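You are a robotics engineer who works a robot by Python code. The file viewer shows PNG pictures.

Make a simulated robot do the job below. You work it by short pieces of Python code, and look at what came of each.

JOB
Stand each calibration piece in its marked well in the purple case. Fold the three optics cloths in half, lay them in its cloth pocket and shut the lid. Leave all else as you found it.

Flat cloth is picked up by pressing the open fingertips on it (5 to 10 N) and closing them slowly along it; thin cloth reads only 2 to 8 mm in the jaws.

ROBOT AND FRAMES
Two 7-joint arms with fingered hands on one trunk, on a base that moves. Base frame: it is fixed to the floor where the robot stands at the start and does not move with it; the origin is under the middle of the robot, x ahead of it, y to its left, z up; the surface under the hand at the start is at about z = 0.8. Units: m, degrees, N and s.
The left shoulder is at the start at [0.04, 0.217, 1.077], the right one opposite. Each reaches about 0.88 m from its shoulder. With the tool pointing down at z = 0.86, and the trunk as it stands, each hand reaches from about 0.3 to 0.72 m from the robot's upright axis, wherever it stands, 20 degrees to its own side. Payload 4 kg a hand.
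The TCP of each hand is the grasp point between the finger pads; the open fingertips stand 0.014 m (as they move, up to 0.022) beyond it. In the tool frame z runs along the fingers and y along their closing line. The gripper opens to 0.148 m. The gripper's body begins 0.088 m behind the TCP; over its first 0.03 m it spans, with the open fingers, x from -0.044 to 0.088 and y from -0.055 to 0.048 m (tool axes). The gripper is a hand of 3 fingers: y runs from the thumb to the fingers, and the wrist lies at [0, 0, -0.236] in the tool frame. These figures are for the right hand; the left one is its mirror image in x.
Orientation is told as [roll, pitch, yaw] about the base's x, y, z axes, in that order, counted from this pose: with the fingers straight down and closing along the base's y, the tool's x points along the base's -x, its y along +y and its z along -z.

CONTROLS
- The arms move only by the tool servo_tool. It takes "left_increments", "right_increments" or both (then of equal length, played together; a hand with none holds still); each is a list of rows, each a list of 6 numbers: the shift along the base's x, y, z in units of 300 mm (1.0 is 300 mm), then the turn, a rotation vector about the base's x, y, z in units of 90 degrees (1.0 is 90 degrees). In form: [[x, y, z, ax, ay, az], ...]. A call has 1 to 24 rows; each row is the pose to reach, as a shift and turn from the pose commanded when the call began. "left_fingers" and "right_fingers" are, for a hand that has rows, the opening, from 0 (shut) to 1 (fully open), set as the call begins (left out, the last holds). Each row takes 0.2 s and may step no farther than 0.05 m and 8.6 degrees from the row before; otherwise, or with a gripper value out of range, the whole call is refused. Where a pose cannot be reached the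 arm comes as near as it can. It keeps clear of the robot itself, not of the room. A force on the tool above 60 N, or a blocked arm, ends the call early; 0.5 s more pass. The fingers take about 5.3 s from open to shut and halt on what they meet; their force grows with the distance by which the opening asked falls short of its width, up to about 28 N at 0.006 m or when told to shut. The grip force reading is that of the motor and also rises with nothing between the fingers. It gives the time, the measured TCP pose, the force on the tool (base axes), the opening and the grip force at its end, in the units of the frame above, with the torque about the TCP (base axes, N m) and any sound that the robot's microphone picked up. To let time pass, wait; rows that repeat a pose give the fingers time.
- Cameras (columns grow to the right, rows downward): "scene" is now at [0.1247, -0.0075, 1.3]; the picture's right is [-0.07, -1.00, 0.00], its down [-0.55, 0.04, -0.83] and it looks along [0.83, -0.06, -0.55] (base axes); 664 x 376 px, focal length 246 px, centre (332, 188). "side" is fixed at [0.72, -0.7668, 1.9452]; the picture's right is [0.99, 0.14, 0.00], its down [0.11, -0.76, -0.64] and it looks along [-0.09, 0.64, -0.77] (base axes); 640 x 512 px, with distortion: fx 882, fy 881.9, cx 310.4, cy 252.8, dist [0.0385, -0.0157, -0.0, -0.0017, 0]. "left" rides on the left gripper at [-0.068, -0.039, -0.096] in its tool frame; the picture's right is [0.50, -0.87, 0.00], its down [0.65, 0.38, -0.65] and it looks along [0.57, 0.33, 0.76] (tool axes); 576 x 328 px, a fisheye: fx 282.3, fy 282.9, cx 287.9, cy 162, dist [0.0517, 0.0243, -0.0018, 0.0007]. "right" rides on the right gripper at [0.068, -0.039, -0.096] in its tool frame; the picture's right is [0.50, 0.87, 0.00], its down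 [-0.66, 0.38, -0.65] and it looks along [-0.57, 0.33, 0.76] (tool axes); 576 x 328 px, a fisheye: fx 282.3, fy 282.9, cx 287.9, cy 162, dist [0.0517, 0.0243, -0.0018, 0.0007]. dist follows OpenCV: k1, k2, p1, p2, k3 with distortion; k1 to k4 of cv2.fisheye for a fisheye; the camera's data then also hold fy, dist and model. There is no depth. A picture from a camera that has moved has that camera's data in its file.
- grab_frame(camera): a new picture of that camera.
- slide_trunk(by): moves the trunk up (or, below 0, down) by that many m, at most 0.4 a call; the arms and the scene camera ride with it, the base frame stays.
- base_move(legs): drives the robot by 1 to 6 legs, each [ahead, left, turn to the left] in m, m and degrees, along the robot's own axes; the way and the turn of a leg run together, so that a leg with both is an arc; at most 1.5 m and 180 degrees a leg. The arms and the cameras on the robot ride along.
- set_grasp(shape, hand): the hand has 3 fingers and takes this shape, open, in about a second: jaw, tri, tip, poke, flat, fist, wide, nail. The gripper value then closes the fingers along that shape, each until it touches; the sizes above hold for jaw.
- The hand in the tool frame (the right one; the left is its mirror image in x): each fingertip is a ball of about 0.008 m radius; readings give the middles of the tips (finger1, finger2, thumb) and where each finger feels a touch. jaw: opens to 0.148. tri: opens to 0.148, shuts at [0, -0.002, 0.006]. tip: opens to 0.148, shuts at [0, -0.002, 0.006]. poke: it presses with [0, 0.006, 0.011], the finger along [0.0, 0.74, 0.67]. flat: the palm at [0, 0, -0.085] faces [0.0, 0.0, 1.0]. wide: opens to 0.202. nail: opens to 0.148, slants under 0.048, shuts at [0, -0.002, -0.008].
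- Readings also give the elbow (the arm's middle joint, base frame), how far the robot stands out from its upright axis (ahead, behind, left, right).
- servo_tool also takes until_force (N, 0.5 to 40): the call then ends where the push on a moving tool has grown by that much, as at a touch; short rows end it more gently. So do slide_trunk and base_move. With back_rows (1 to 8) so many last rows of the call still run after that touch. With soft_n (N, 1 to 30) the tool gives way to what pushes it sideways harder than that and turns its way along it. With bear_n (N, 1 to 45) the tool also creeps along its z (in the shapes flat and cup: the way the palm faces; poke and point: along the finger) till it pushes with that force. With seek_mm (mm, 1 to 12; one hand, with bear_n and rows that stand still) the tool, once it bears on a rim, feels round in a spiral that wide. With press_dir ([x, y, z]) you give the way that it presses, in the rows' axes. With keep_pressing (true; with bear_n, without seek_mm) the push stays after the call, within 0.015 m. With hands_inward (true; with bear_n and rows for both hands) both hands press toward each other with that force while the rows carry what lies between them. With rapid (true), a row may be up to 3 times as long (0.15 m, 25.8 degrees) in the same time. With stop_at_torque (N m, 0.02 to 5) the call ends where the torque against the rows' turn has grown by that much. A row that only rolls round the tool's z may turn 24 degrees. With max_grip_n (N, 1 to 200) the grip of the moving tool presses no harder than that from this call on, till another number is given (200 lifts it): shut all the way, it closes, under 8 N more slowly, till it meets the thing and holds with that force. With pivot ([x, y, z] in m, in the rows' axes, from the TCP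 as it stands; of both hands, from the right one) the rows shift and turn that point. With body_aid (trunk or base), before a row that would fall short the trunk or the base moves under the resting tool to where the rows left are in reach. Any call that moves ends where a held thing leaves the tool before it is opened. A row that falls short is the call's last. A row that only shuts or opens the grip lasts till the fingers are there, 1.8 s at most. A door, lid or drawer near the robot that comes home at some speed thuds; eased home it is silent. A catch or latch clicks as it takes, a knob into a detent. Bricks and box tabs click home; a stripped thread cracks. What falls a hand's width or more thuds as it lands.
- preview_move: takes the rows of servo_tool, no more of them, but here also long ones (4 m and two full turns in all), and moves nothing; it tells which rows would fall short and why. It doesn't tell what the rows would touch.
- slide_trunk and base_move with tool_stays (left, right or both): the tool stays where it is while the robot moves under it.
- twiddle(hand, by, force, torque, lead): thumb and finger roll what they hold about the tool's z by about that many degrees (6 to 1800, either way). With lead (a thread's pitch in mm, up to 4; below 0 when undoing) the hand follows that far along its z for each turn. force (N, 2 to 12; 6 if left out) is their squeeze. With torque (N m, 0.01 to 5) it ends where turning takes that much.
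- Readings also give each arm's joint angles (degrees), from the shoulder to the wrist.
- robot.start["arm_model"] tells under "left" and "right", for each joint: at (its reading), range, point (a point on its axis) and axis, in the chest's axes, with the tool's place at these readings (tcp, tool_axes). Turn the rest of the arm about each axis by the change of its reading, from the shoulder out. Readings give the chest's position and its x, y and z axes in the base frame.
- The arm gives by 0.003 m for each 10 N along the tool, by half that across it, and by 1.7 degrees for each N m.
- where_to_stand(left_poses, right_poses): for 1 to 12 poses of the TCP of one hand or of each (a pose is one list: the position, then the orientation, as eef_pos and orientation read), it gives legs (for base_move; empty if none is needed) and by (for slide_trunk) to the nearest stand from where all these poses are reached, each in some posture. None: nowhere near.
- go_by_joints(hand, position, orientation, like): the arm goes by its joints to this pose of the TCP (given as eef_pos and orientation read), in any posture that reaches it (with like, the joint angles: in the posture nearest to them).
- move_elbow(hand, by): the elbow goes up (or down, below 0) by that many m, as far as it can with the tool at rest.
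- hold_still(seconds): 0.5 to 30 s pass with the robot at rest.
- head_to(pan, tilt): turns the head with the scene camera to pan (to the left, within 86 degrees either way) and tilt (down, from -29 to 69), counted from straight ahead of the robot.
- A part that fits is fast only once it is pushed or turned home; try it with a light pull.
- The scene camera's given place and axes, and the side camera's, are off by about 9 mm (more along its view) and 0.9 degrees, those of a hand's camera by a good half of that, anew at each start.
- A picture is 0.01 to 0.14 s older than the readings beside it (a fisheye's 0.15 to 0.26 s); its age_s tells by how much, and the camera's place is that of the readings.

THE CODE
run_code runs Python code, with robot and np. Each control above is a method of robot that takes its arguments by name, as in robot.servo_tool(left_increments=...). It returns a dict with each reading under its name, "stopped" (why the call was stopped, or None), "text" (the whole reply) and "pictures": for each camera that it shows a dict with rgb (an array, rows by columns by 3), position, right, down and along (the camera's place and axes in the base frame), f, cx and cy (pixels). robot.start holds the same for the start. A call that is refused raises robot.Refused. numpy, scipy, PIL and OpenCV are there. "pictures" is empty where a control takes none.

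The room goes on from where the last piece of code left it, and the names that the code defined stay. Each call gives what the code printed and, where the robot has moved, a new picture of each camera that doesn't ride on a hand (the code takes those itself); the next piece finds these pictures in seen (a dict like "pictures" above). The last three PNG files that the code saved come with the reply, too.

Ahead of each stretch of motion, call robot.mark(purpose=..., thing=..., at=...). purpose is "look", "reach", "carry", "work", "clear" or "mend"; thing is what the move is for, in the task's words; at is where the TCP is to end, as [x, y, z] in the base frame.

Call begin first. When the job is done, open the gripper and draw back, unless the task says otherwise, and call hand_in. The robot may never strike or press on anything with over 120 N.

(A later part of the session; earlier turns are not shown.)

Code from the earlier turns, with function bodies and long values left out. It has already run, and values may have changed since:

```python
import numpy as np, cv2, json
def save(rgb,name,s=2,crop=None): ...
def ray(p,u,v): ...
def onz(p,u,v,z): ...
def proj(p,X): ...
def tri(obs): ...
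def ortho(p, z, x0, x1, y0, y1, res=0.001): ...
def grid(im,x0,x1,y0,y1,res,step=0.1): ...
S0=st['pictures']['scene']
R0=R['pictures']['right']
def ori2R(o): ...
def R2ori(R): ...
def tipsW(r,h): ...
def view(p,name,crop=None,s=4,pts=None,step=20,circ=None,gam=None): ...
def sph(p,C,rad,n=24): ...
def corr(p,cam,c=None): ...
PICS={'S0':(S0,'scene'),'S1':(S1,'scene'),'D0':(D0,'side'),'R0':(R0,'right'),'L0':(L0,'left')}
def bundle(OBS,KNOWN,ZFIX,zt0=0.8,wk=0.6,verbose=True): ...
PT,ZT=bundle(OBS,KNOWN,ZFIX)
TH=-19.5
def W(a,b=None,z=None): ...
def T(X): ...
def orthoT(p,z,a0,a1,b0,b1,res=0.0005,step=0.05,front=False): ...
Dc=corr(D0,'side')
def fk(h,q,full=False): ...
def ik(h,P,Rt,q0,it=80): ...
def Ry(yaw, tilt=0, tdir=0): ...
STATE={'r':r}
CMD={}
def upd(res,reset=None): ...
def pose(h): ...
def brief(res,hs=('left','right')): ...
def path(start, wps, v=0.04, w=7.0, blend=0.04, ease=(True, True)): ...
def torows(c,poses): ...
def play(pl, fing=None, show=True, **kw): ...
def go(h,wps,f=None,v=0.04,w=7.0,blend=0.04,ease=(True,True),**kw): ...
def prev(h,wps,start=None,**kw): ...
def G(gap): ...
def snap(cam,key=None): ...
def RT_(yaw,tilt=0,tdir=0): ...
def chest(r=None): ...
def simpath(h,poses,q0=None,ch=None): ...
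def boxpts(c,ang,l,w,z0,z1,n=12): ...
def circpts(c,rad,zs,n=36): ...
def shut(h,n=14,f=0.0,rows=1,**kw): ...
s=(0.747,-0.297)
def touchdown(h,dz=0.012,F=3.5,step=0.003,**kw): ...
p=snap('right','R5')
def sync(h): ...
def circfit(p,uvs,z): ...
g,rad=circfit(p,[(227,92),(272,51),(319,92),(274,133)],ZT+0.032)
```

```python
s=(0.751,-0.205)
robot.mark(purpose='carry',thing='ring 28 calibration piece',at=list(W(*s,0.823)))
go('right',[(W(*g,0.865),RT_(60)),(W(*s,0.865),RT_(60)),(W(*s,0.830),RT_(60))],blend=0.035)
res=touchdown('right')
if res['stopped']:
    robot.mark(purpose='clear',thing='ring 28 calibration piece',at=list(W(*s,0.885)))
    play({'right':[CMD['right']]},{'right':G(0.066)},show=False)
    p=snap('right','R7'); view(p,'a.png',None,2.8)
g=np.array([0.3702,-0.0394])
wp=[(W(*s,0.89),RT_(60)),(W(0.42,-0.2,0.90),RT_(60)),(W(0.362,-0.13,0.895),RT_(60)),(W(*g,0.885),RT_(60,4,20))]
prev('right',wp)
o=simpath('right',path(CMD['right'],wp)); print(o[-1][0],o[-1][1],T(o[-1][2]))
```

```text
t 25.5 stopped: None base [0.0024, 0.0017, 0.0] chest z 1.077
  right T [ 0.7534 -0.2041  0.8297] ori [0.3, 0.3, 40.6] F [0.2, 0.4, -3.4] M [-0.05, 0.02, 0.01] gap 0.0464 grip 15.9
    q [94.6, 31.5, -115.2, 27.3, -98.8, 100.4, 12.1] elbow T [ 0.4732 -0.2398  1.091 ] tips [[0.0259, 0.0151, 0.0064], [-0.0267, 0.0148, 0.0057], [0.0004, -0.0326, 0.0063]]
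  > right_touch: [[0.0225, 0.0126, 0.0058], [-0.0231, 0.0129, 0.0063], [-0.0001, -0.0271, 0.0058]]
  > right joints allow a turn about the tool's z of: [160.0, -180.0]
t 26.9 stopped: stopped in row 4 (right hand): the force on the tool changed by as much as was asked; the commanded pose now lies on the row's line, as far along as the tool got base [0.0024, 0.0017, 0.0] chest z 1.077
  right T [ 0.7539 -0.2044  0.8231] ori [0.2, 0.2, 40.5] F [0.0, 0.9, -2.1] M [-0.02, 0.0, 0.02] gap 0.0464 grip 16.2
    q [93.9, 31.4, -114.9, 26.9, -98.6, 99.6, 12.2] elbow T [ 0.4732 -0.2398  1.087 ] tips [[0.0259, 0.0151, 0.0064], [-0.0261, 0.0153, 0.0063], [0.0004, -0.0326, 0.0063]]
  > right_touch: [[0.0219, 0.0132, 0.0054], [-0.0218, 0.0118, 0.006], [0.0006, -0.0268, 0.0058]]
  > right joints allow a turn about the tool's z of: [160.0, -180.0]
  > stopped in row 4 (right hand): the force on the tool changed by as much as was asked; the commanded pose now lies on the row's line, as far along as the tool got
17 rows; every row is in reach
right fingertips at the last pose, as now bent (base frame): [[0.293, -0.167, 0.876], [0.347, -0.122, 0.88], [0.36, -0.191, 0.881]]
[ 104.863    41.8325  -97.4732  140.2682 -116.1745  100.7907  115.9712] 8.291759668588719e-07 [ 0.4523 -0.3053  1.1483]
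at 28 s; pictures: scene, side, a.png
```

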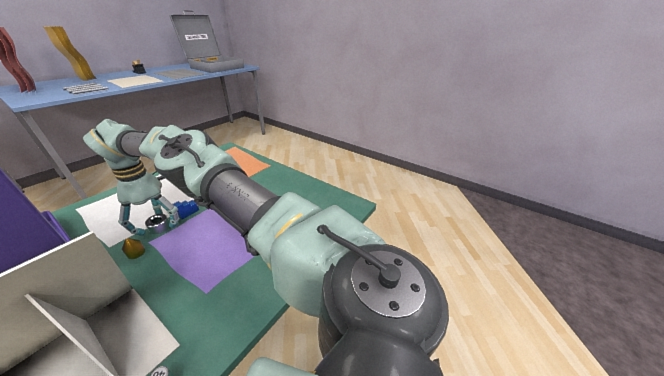

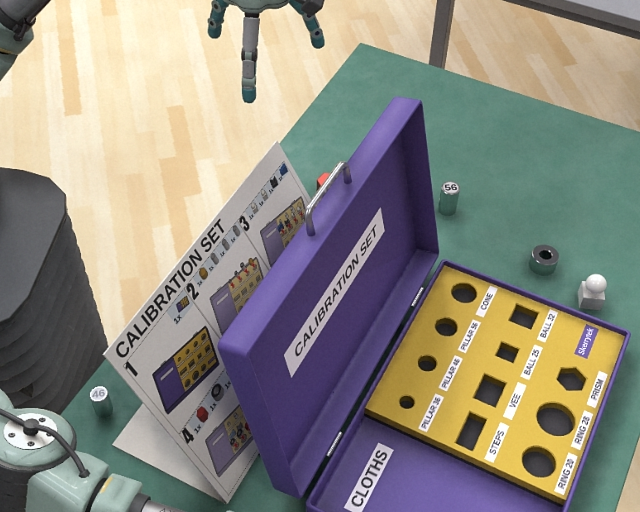

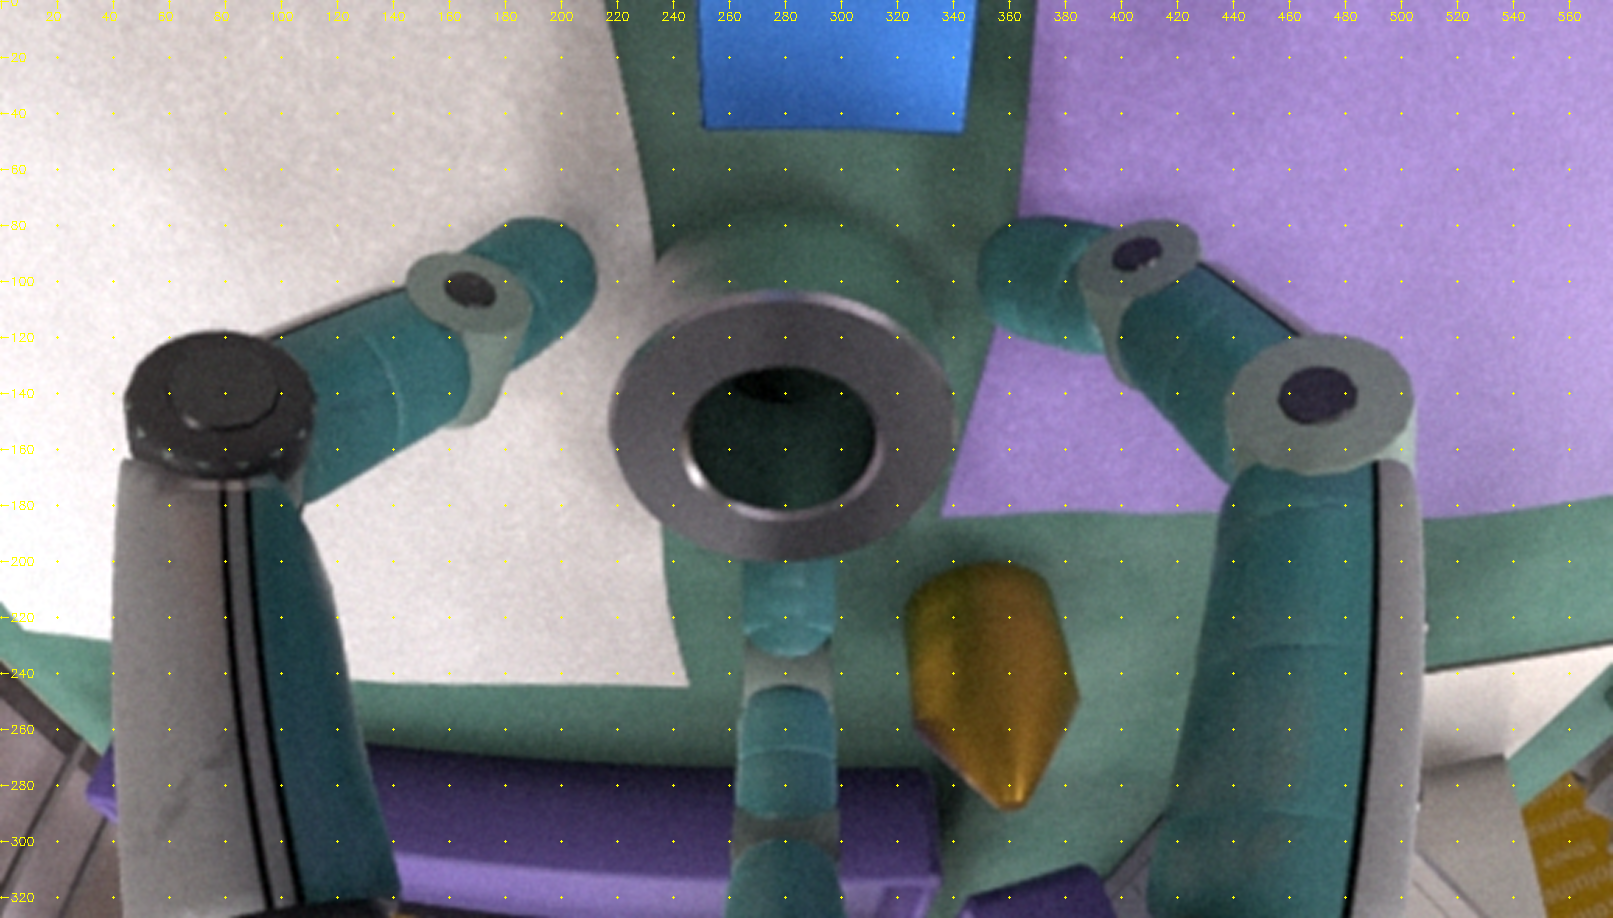

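```python
robot.mark(purpose='reach',thing='pillar 46 calibration piece',at=list(W(*g,0.836)))
sync('right')
go('right',[(W(0.754,-0.205,0.885),RT_(60))],v=0.035,ease=(True,False),show=False)
go('right',[(W(0.42,-0.2,0.915),RT_(60)),(W(0.362,-0.13,0.91),RT_(60,3,20)),(W(*g,0.895),RT_(60,4,20))],f=G(0.044),ease=(False,True))
p=snap('right','R8')
view(p,'a.png',None,2.8,np.vstack([proj(p,circpts(g,0.012,[ZT,ZT+0.046]))]+[sph(p,x,0.008) for x in tipsW(STATE['r'],'right')]))
```

```text
!! off by right 0.10896372985495953
t 32.4 stopped: None base [0.0024, 0.0017, 0.0] chest z 1.0772
  right T [ 0.377  -0.1469  0.9115] ori [-1.5, -1.7, 40.5] F [-0.1, 0.0, 0.4] M [-0.01, -0.03, 0.02] gap 0.0435 grip 0.2
    q [120.1, 63.1, -107.5, 144.5, -108.6, 102.0, 96.7] elbow T [ 0.3745 -0.4286  1.166 ] tips [[0.0262, 0.0146, 0.0056], [-0.026, 0.014, 0.0059], [-0.0008, -0.0301, 0.0062]]
  > right hand out of reach, approached as far as the arm can: row 11 (row 11: joint 4 at its end (1 is at the shoulder); short by 0.007 m and 0.0 degrees)
  > right joints allow a turn about the tool's z of: [80.0, -270.0]
at 32 s; pictures: scene, side, a.png
```

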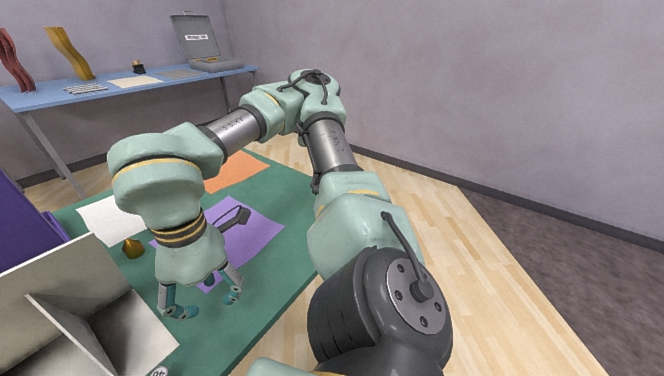

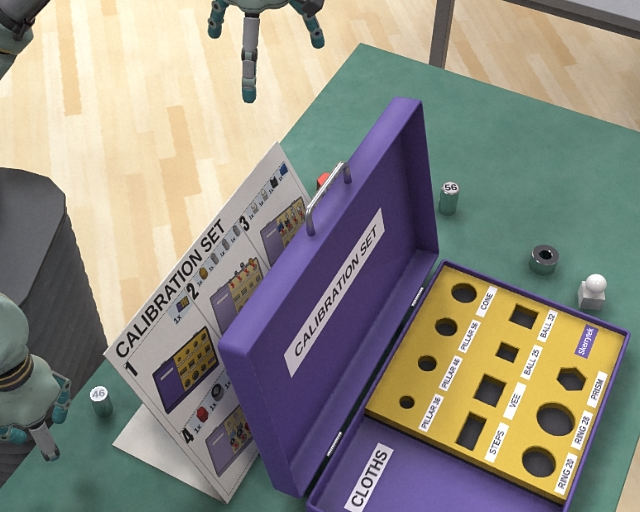

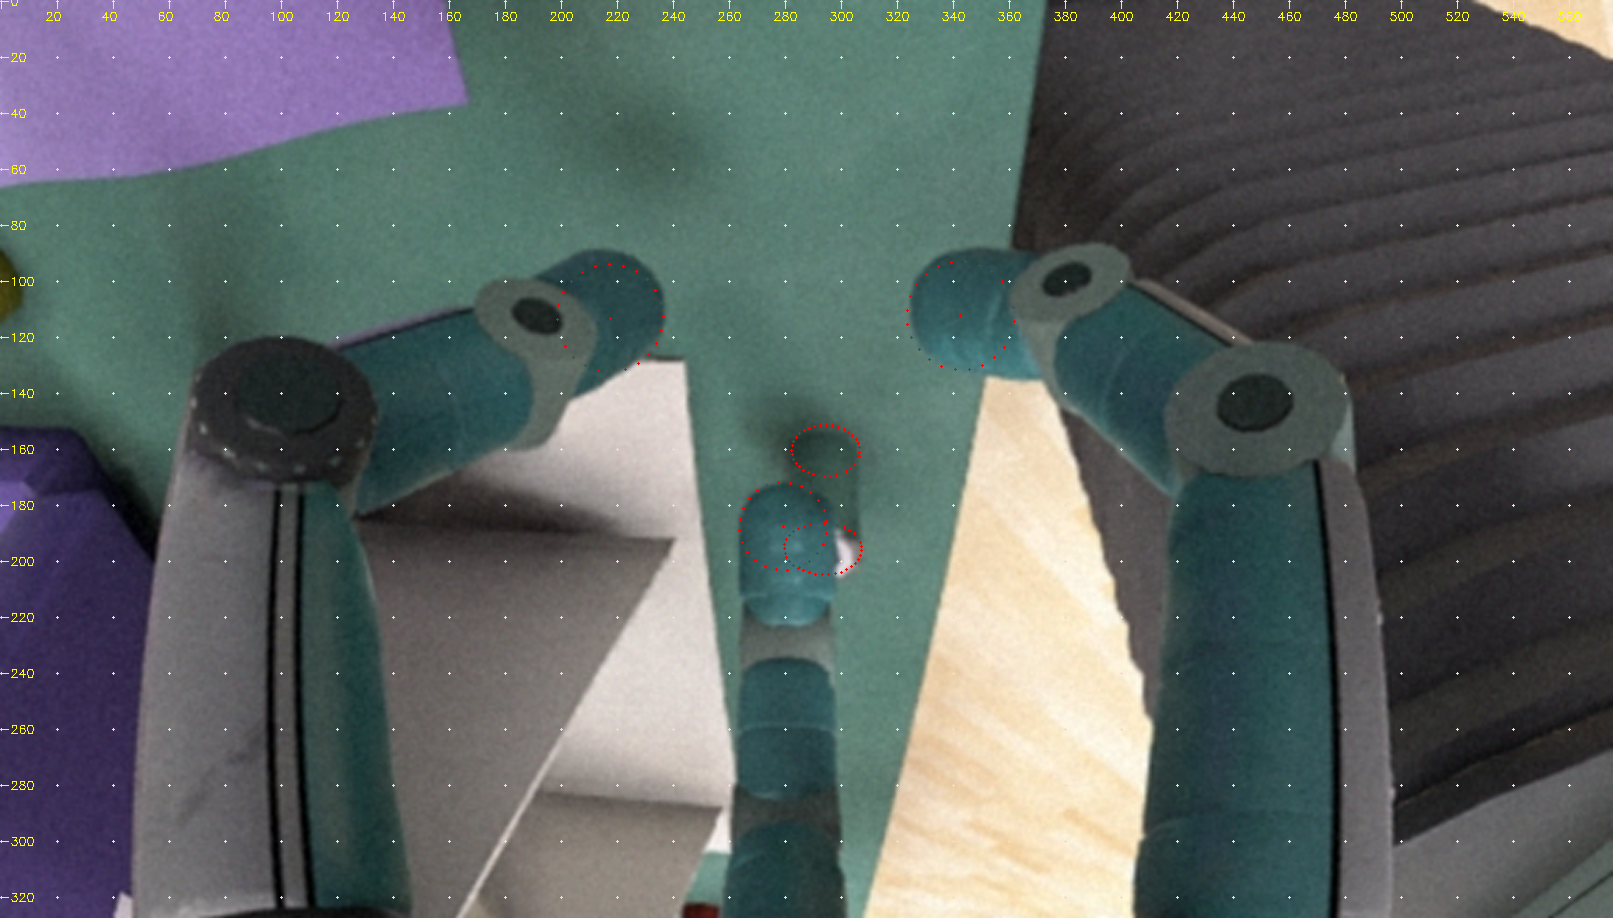

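```python
def check(pl):
    n=max(len(v) for v in pl.values()); idx=np.unique(np.linspace(0,n-1,min(24,n)).round().astype(int))
    t=robot.preview_move(**{h+'_increments':torows(CMD[h],[v[min(i,len(v)-1)] for i in idx]) for h,v in pl.items()})['text']
    if 'every row is in reach' not in t: raise RuntimeError('NOT MOVED: '+t)
def go(h,wps,f=None,v=0.04,w=7.0,blend=0.04,ease=(True,True),chk=True,**kw):
    sync(h); pl={h:path(CMD[h],wps,v,w,blend,ease)}
    if chk: check(pl)
    return play(pl,None if f is None else {h:f},**kw)
g=np.array([0.371,-0.039])
go('right',[(W(0.374,-0.09,0.905),RT_(60,2,20)),(W(*g,0.89),RT_(60,3,20))],v=0.03)
p=snap('right','R9')
view(p,'a.png',None,2.8,np.vstack([proj(p,circpts(g,0.012,[ZT,ZT+0.046]))]+[sph(p,x,0.008) for x in tipsW(STATE['r'],'right')]))
```

```text
t 33.9 stopped: None base [0.0024, 0.0017, 0.0] chest z 1.0767
  right T [ 0.3704 -0.0389  0.8902] ori [-1.9, -2.2, 40.5] F [0.3, 0.3, 0.5] M [-0.03, 0.04, 0.03] gap 0.0435 grip 0.1
    q [110.9, 41.2, -103.1, 139.7, -110.7, 94.8, 117.3] elbow T [ 0.444  -0.3042  1.176 ] tips [[0.0262, 0.0146, 0.0056], [-0.026, 0.014, 0.0059], [-0.0008, -0.0301, 0.0062]]
  > right joints allow a turn about the tool's z of: [60.0, -290.0]
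at 34 s; pictures: scene, side, a.png
```

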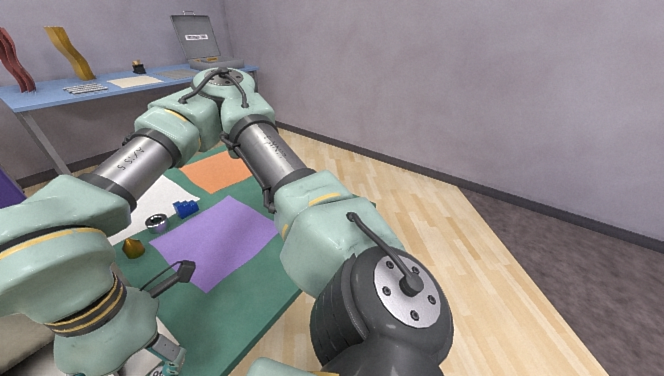

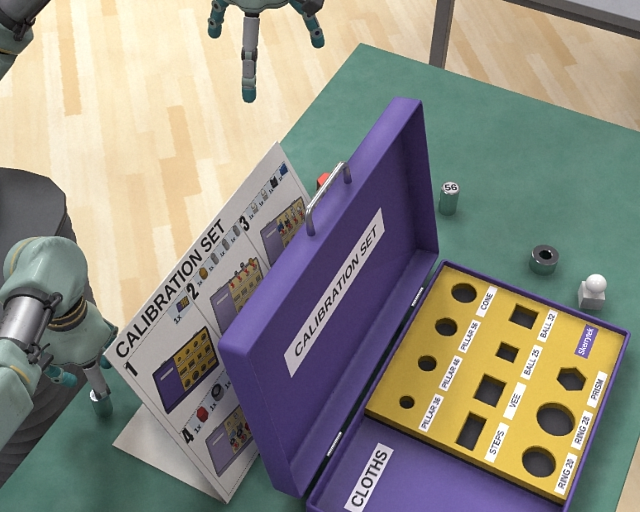

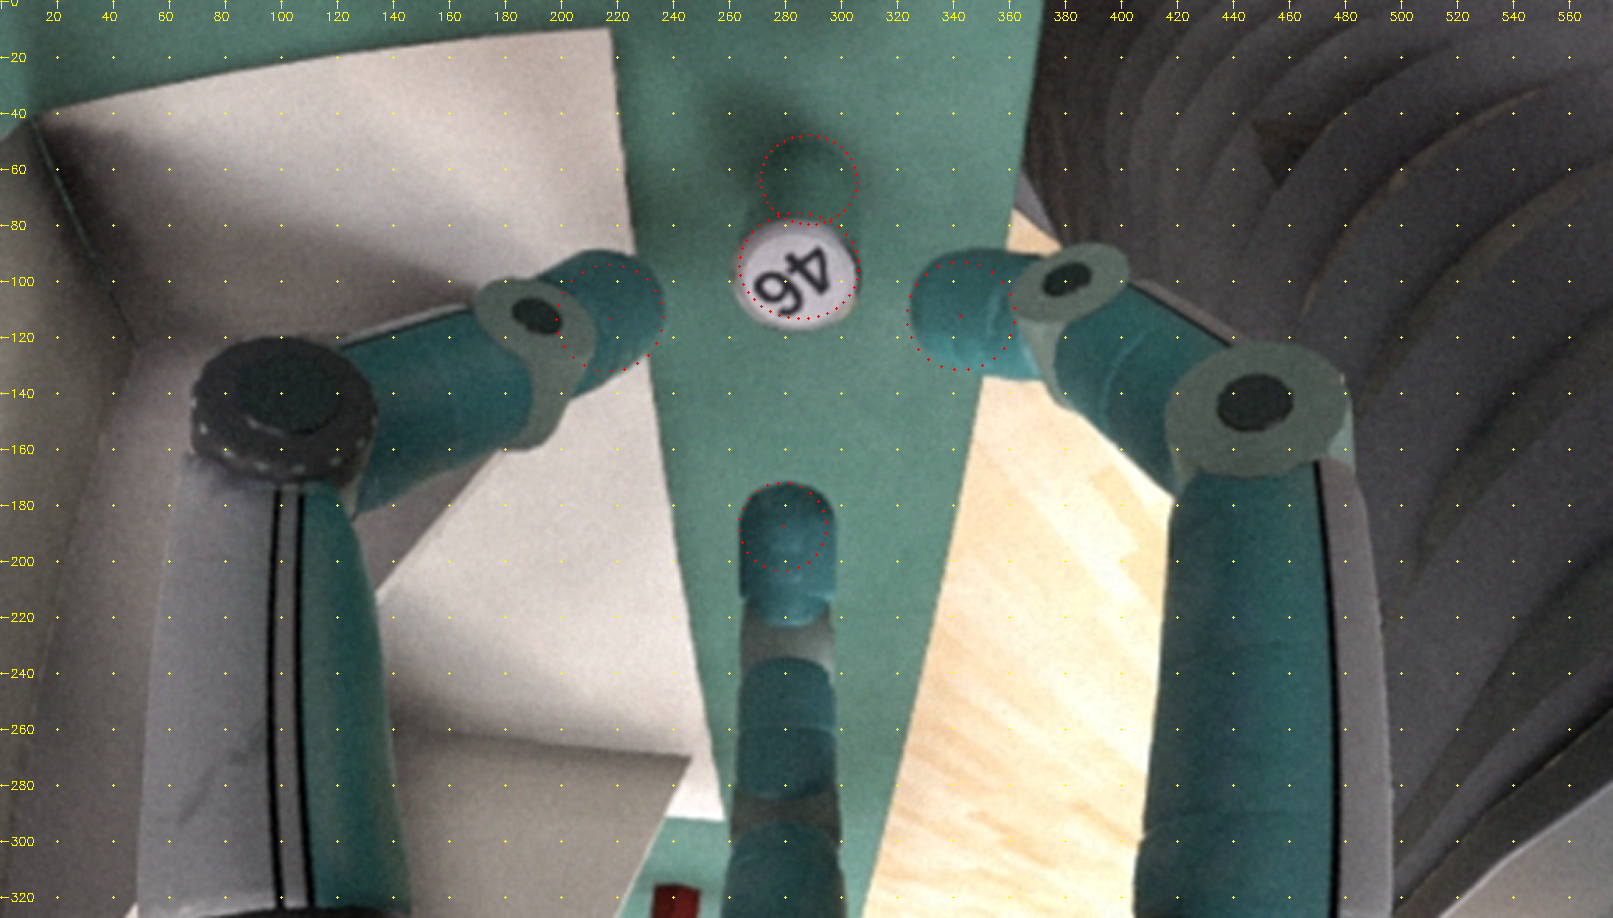

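```python
g,rad=circfit(p,[(261,98),(283,77),(306,98),(285,118)],ZT+0.047); print(g,rad)
go('right',[(W(*g,0.837),RT_(60,3,20))],v=0.025,show=False)
shut('right',12)
p=snap('right','R10'); view(p,'a.png',None,2.8)
```

```text
[ 0.3718 -0.0375] 0.012910309558929111
t 36.6 stopped: None base [0.0024, 0.0017, 0.0] chest z 1.0767
  right T [ 0.3718 -0.0377  0.8371] ori [-1.9, -2.3, 40.6] F [0.2, 0.6, 0.6] M [-0.13, 0.04, -0.01] gap 0.0205 grip 8.2
    q [103.7, 40.3, -107.4, 140.3, -120.4, 92.1, 121.1] elbow T [ 0.4559 -0.2958  1.139 ] tips [[0.0159, 0.0107, 0.0058], [-0.0165, 0.0086, 0.0059], [0.0002, -0.0176, 0.0064]]
  > left_mean force: [0.23, 0.03, 0.19]
  > right_mean force: [-0.37, 0.61, 0.77]
  > right_touch: [[0.0122, 0.0068, 0.0055], [-0.0115, 0.0059, 0.0061], [0.0012, -0.0132, 0.006]]
  > right joints allow a turn about the tool's z of: [90.0, -310.0]
at 37 s; pictures: scene, side, a.png
```

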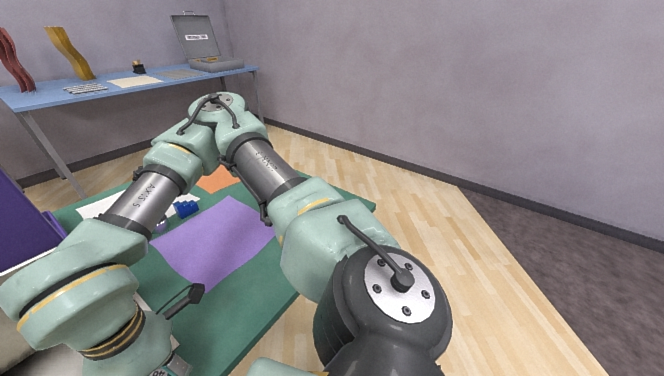

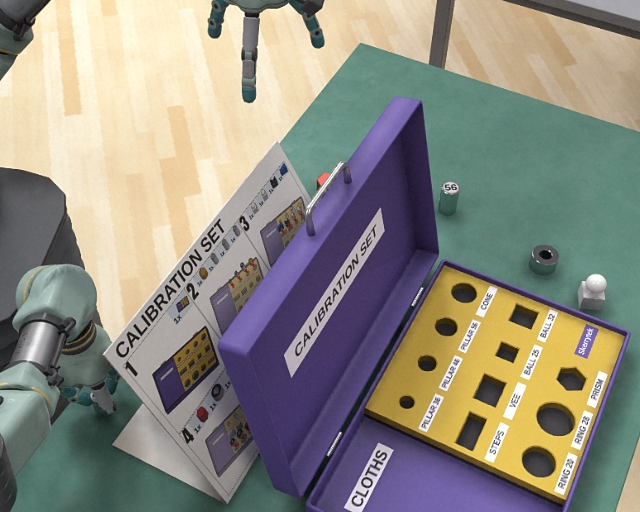

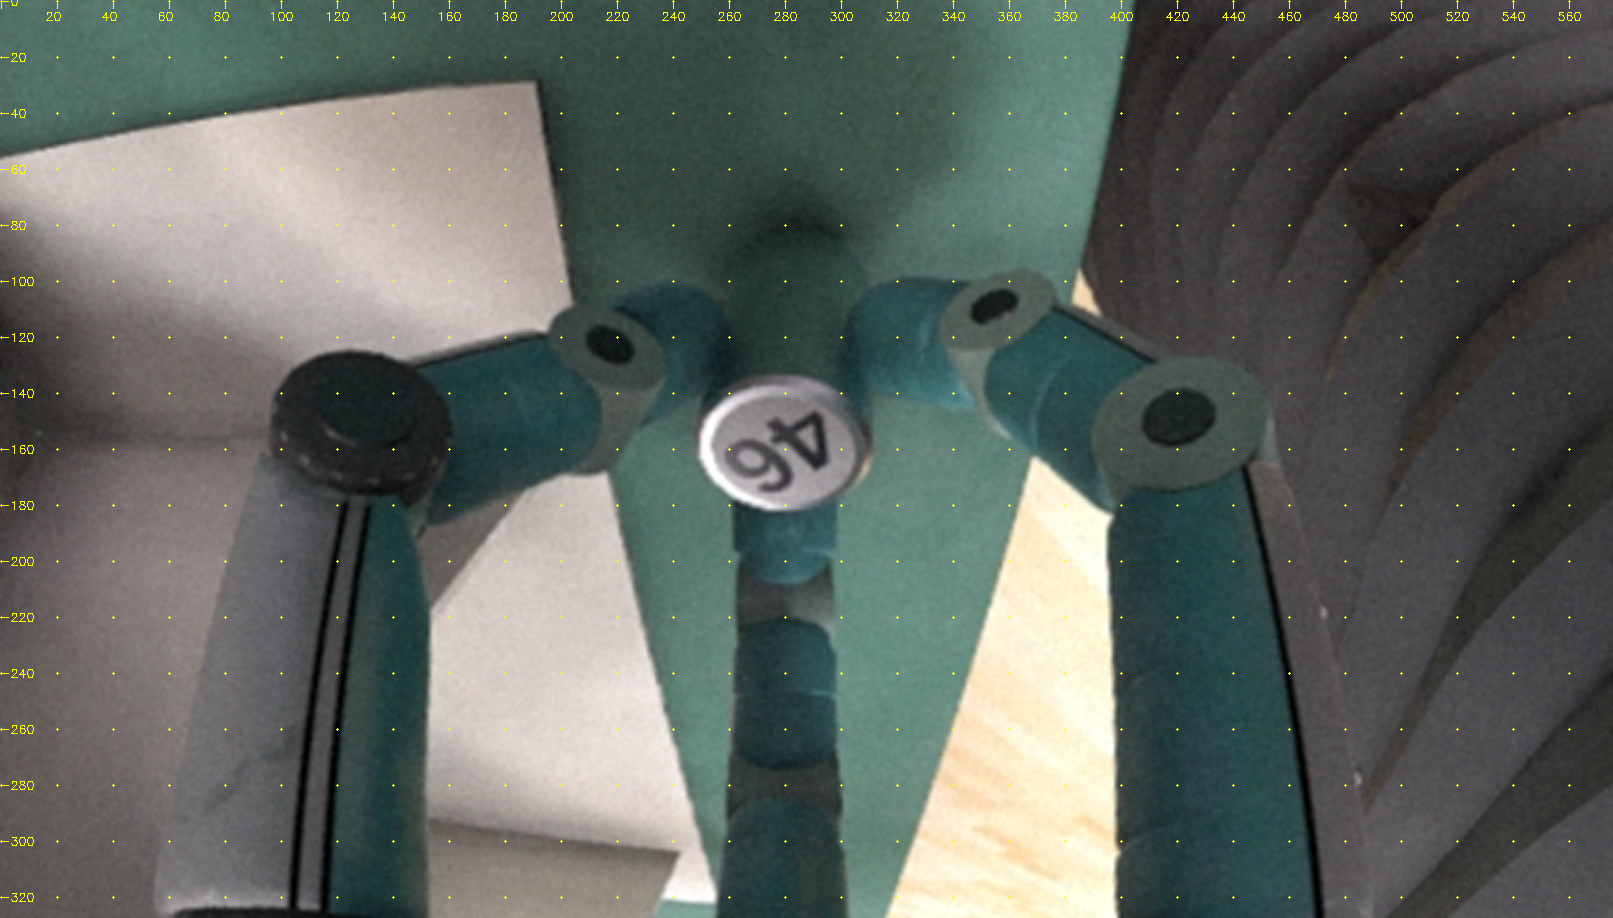

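```python
HELD={'right':dict(Rg=pose('right')[1],Pg=pose('right')[0],c=W(*g,ZT))}
robot.mark(purpose='carry',thing='pillar 46 calibration piece',at=[0.30,-0.30,1.14])
go('right',[(W(*g,0.93),RT_(60,3,20)),(np.array([0.30,-0.30,1.14]),RT_(60,3,20))],blend=0.05)
def leg(cur,tgt):
    th=np.radians(tgt[2]-cur[2]); d=np.array(tgt[:2])-np.array(cur[:2]); m=np.radians(cur[2])+th/2
    k=1 if abs(th)<1e-6 else (th/2)/np.sin(th/2)
    return [float(k*(np.cos(m)*d[0]+np.sin(m)*d[1])),float(k*(-np.sin(m)*d[0]+np.cos(m)*d[1])),float(tgt[2]-cur[2])]
def basepose():
    b=STATE['r']['robot x, y, heading']; t=T([b[0],b[1],0]); return np.array([t[0],t[1],b[2]-TH])
def drive(tgts,**kw):
    cur=basepose(); legs=[]
    for t in tgts:
        t=np.array(t,float); t[2]=cur[2]+(t[2]-cur[2]+180)%360-180
        legs.append(leg(cur,t)); cur=t
    print(np.round(legs,3)); res=robot.base_move(legs=legs,**kw); upd(res,['left','right']); brief(res); print('base T',basepose()); return res
robot.mark(purpose='reach',thing='prism calibration piece',at=list(W(0.60,0.70,1.21)))
drive([(0.075,0.52,0)])
res=robot.head_to(pan=0,tilt=42); upd(res)
p=snap('scene','S2'); view(p,'a.png',None,2.5,proj(p,np.array(list(PT.values()))))
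```

```text
t 39.5 stopped: None base [0.0024, 0.0017, 0.0] chest z 1.0771
  right T [ 0.3836 -0.1831  1.1399] ori [-1.7, -2.4, 40.5] F [0.2, 0.5, -1.7] M [-0.07, 0.03, 0.01] gap 0.0202 grip 12.1
    q [151.8, 59.1, -104.4, 116.9, -99.6, 139.0, 57.7] elbow T [ 0.3105 -0.4364  1.262 ] tips [[0.0167, 0.0105, 0.0073], [-0.015, 0.009, 0.0048], [0.0002, -0.0176, 0.0064]]
  > right_touch: [[0.0119, 0.0072, 0.0072], [-0.0107, 0.007, 0.005], [0.0018, -0.0127, 0.006]]
  > right joints allow a turn about the tool's z of: [120.0, -230.0]
[[  0.161   0.5   -19.5  ]]
t 43.1 stopped: None base [0.2407, 0.4638, -19.4] chest z 1.0771
  left T [0.5993 0.6966 1.2104] ori [0.1, 0.2, -19.2] F [0.7, 0.7, 0.7] M [-0.11, 0.1, 0.03] gap 0.1478 grip 0.0
    q [138.1, 15.4, -119.5, 50.2, -101.5, 141.8, -114.8] elbow T [0.3636 0.8066 1.335 ] tips [[-0.0709, 0.0408, 0.0059], [0.0709, 0.0416, 0.0053], [0.0003, -0.0817, 0.0061]]
  right T [0.3747 0.2181 1.14  ] ori [-1.8, -2.3, 21.1] F [0.5, 0.4, -1.8] M [-0.07, 0.06, 0.01] gap 0.0202 grip 11.7
    q [151.8, 59.0, -104.4, 116.9, -99.5, 138.9, 57.8] elbow T [0.2217 0.0032 1.262 ] tips [[0.0166, 0.0085, 0.0075], [-0.015, 0.009, 0.0048], [0.0002, -0.0176, 0.0064]]
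  > right_touch: [[0.0109, 0.0071, 0.007], [-0.0094, 0.0067, 0.0053], [0.0013, -0.014, 0.0061]]
base T [0.0721 0.5175 0.1   ]
at 45 s; pictures: scene, side, a.png
```

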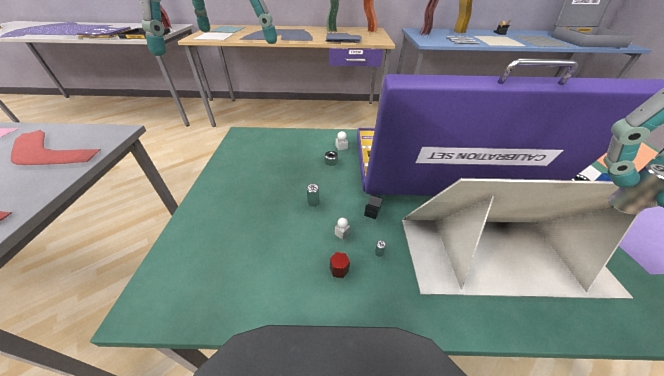

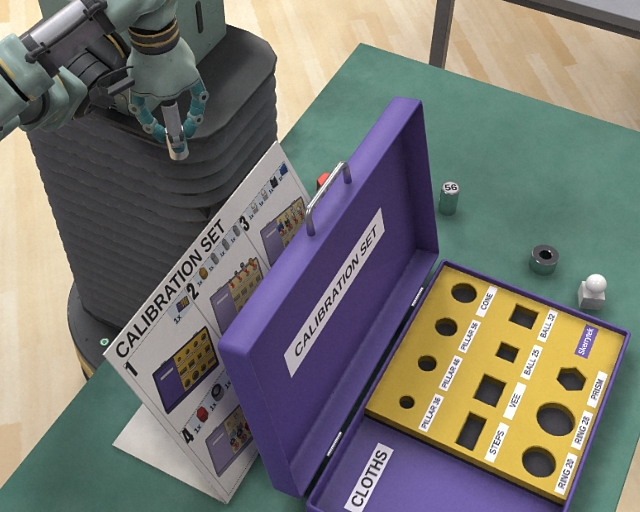

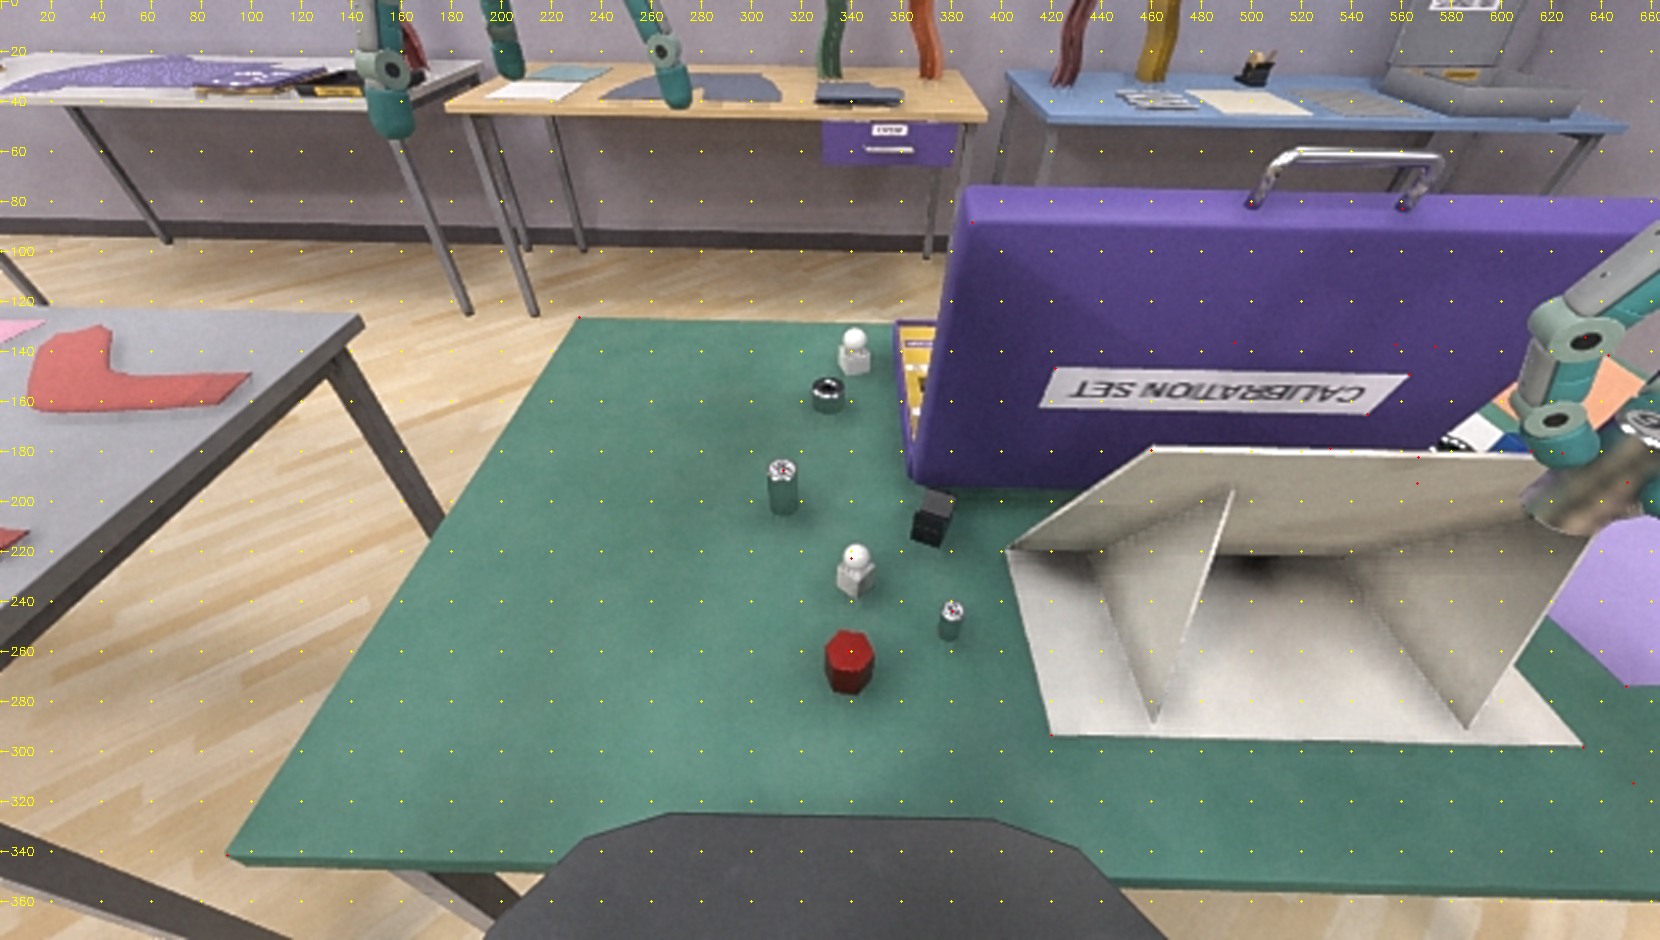

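```python
S2c=p
view(p,'a.png',(295,120,415,290),8,step=10,gam=0.7)
pr=snap('right','R11'); view(pr,'b.png',(160,40,420,240),5,gam=0.7)
view(PICS['R10'][0],'c.png',(160,40,420,240),5,gam=0.7)
```

```text
at 45 s; pictures: a.png, b.png, c.png
```

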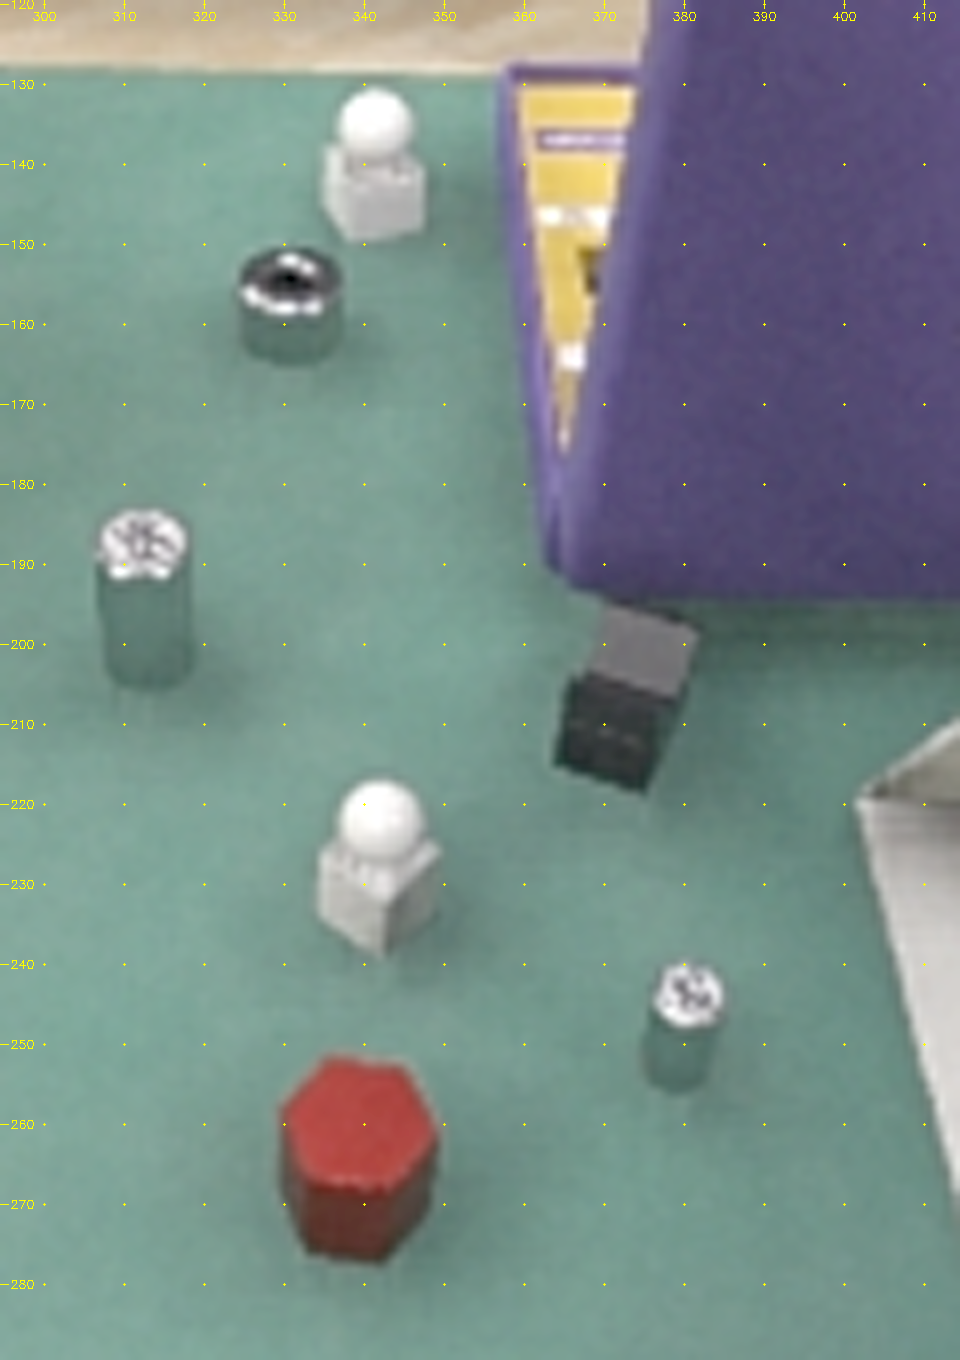

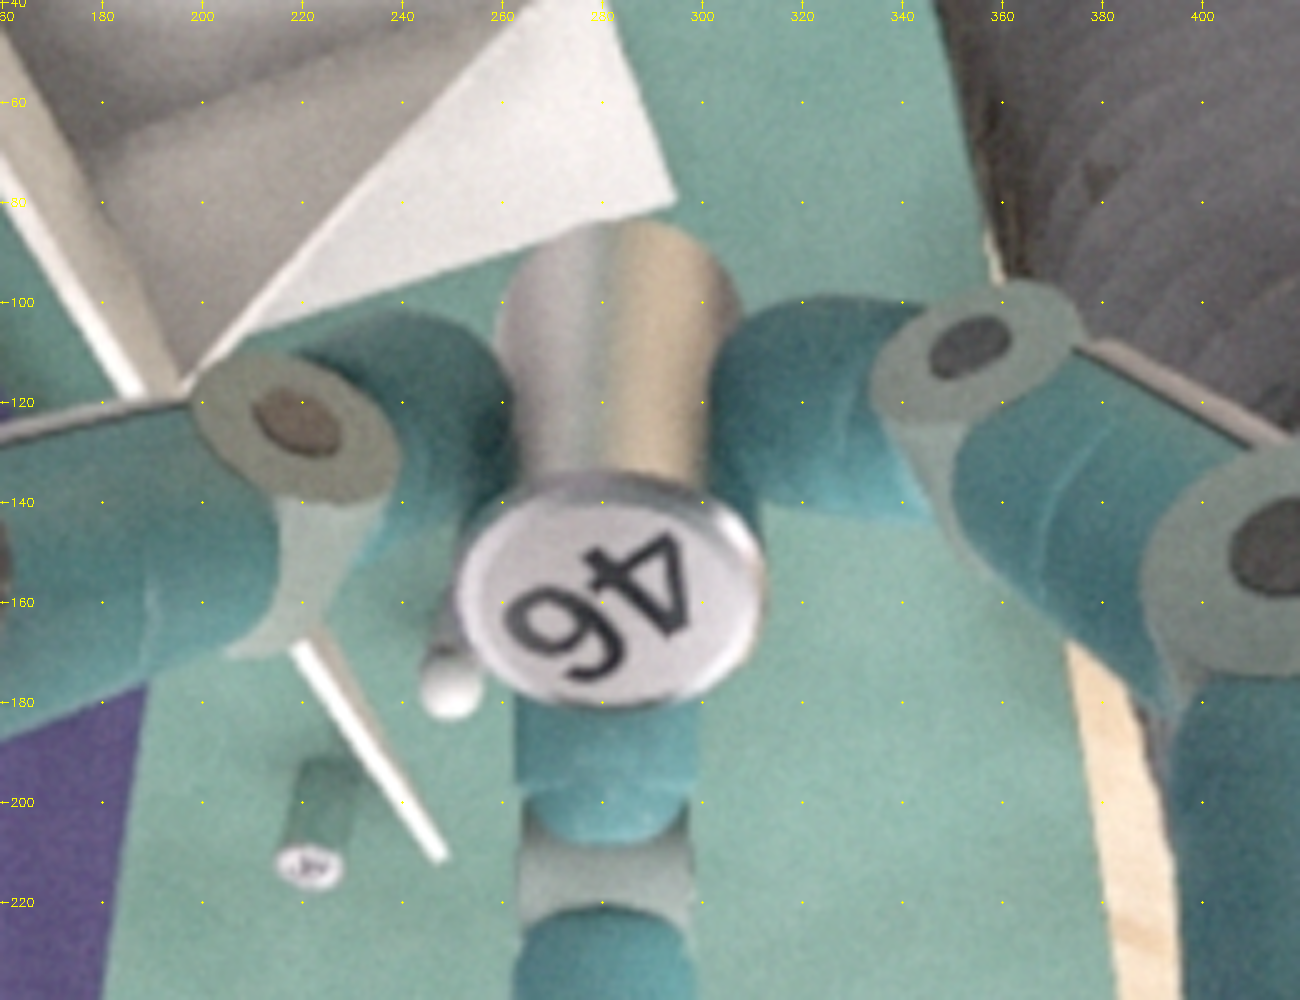

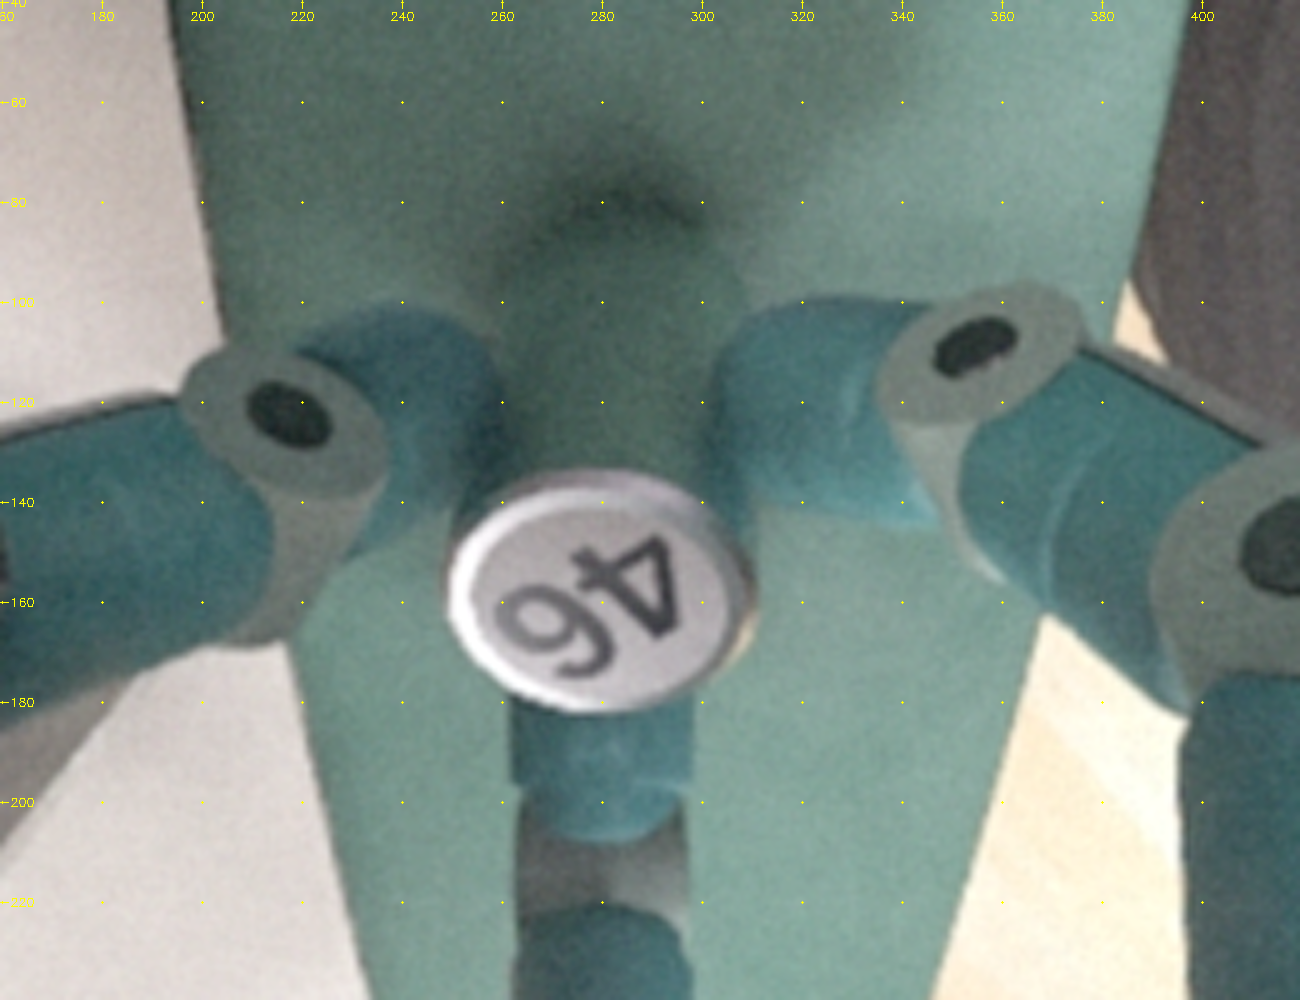

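```python
p=S2c
hv=np.array([T(onz(p,u,v,ZT+0.04)) for u,v in [(335,251.5),(344.7,252.7),(349.3,260.3),(344,267.7),(334,267.3),(329.3,258.7)]])[:,:2]
c=hv.mean(0); d=hv-c; print('prism',c,np.linalg.norm(d,axis=1),np.degrees(np.arctan2(d[:,1],d[:,0]))%60)
X,e=tri([(p,342.2,222),(corr(S0,'scene'),219,213),(pr,249.7,176.7)]); print('ball25',T(X),e)
for uv in [(334,233.5),(342.3,239),(348.8,232.5)]: print(T(onz(p,*uv,ZT)))
print('vee')
for uv in [(363.8,215),(375,218.7)]: print(T(onz(p,*uv,ZT)))
for z in (0.032,0.036,0.04):
    print(z,[T(onz(p,*uv,ZT+z))[:2] for uv in [(365.3,204.5),(377,207.5),(370.5,195.3),(382.2,198.2)]])
X,e=tri([(p,380.6,243.8),(corr(S0,'scene'),234.3,232.7)]); print('p36',T(X),e)
X,e=tri([(p,330.7,154.5),(Dc,544.5,254.3)]); print('ring20',T(X),e)
X,e=tri([(p,341.4,135),(Dc,595.4,283)]); print('ball32',T(X),e)
X,e=tri([(p,358,128.3),(Dc,628,332.5)]); print('case corner',T(X),e)
X,e=tri([(p,365.5,192.5),(corr(R0,'right'),313,214.5)]); print('lid bottom corner',T(X),e)
X,e=tri([(p,385.5,74),(Dc,421.5,101)]); print('lid rim top corner',T(X),e)
print('card bottom',T(onz(p,401.5,219.3,ZT+0.003)))
for yaw in (0,60,120,180):
    o=simpath('left',path(pose('left'),[(W(0.464,0.502,0.83),RT_(yaw))],w=7)); print(yaw,np.round(o[-1][0]),o[-1][1],T(o[-1][2]))
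```

```text
prism [0.4645 0.5017] [0.0209 0.0199 0.0202 0.0201 0.0206 0.0207] [25.8434 25.7086 26.6527 26.8911 28.4651 25.8896]
ball25 [0.5601 0.495  0.8384] [np.float64(0.0012293278382854839), np.float64(0.0015805975939533505), np.float64(0.000640988044805604)]
[0.56   0.5131 0.7963]
[0.5443 0.4931 0.7963]
[0.564  0.4769 0.7963]
vee
[0.6218 0.4357 0.7963]
[0.61   0.4077 0.7963]
0.032 [array([0.6293, 0.4345]), array([0.6196, 0.4057]), array([0.6635, 0.4178]), array([0.6534, 0.3881])]
0.036 [array([0.6254, 0.4352]), array([0.6159, 0.4067]), array([0.6593, 0.4187]), array([0.6494, 0.3892])]
0.04 [array([0.6216, 0.4359]), array([0.6121, 0.4077]), array([0.6552, 0.4196]), array([0.6453, 0.3904])]
p36 [0.5079 0.4114 0.8317] [np.float64(0.00029021462029491955), np.float64(0.0002902146202949242)]
ring20 [0.853  0.5274 0.8247] [np.float64(0.0005014071921888518), np.float64(0.000501407192189115)]
ball32 [0.9444 0.4922 0.8432] [np.float64(0.0009409989738580788), np.float64(0.0009409989738577669)]
case corner [1.015  0.4302 0.8321] [np.float64(1.314157273667487e-05), np.float64(1.3141572736611438e-05)]
lid bottom corner [0.6637 0.4315 0.8355] [np.float64(0.0018342336044369426), np.float64(0.0018342336044369215)]
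lid rim top corner [0.6407 0.4304 1.1418] [np.float64(0.0006162670026716141), np.float64(0.0006162670026718117)]
card bottom [0.6072 0.3404 0.7993]
0 [  96.   12.  -99.  111. -117.   96.  -21.] 5.248718980276393e-07 [0.475  0.7775 1.1112]
60 [  92.   12.  -95.  111. -121.  102.   37.] 4.785096425286865e-07 [0.476  0.78   1.0909]
120 [  88.   12.  -90.  111. -127.  110.   93.] 9.435053320886567e-05 [0.4759 0.781  1.0659]
180 [  83.   12.  -84.  111. -135.  119.  148.] 4.124387930640456e-05 [0.4739 0.7796 1.0362]
at 45 s; pictures: none, as the robot has not moved
```

```python
g=np.array([0.4645,0.5017])
robot.mark(purpose='reach',thing='prism calibration piece',at=list(W(*g,0.829)))
go('left',[(W(0.47,0.52,0.96),RT_(-33.7)),(W(*g,0.885),RT_(-33.7))],f=G(0.056),v=0.03)
p=snap('left','L1')
def hexpts(c,ang,rad,zs,n=8):
    V=[np.array(c)+rad*np.array([np.cos(np.radians(ang+60*k)),np.sin(np.radians(ang+60*k))]) for k in range(7)]
    return np.array([W(*(V[k]*(1-s)+V[k+1]*s),z) for z in zs for k in range(6) for s in np.linspace(0,1,n)])
view(p,'a.png',None,2.8,np.vstack([proj(p,hexpts(g,26.3,0.0208,[ZT,ZT+0.04]))]+[sph(p,x,0.008) for x in tipsW(STATE['r'],'left')]))
```

```text
t 49.5 stopped: None base [0.2406, 0.4638, -19.4] chest z 1.078
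  left T [0.463  0.5033 0.8855] ori [0.1, 0.0, -53.0] F [0.7, 0.4, 0.6] M [-0.08, 0.11, 0.03] gap 0.0554 grip 0.0
    q [103.5, 12.1, -97.1, 111.8, -109.2, 97.5, -55.2] elbow T [0.4668 0.7817 1.16  ] tips [[-0.0312, 0.018, 0.0064], [0.0308, 0.018, 0.006], [0.0004, -0.0365, 0.0056]]
  > right_touch: [[0.0111, 0.0068, 0.0067], [-0.0098, 0.0074, 0.0057], [0.0008, -0.0118, 0.006]]
  > left joints allow a turn about the tool's z of: [120.0, -260.0]
at 50 s; pictures: scene, side, a.png
```

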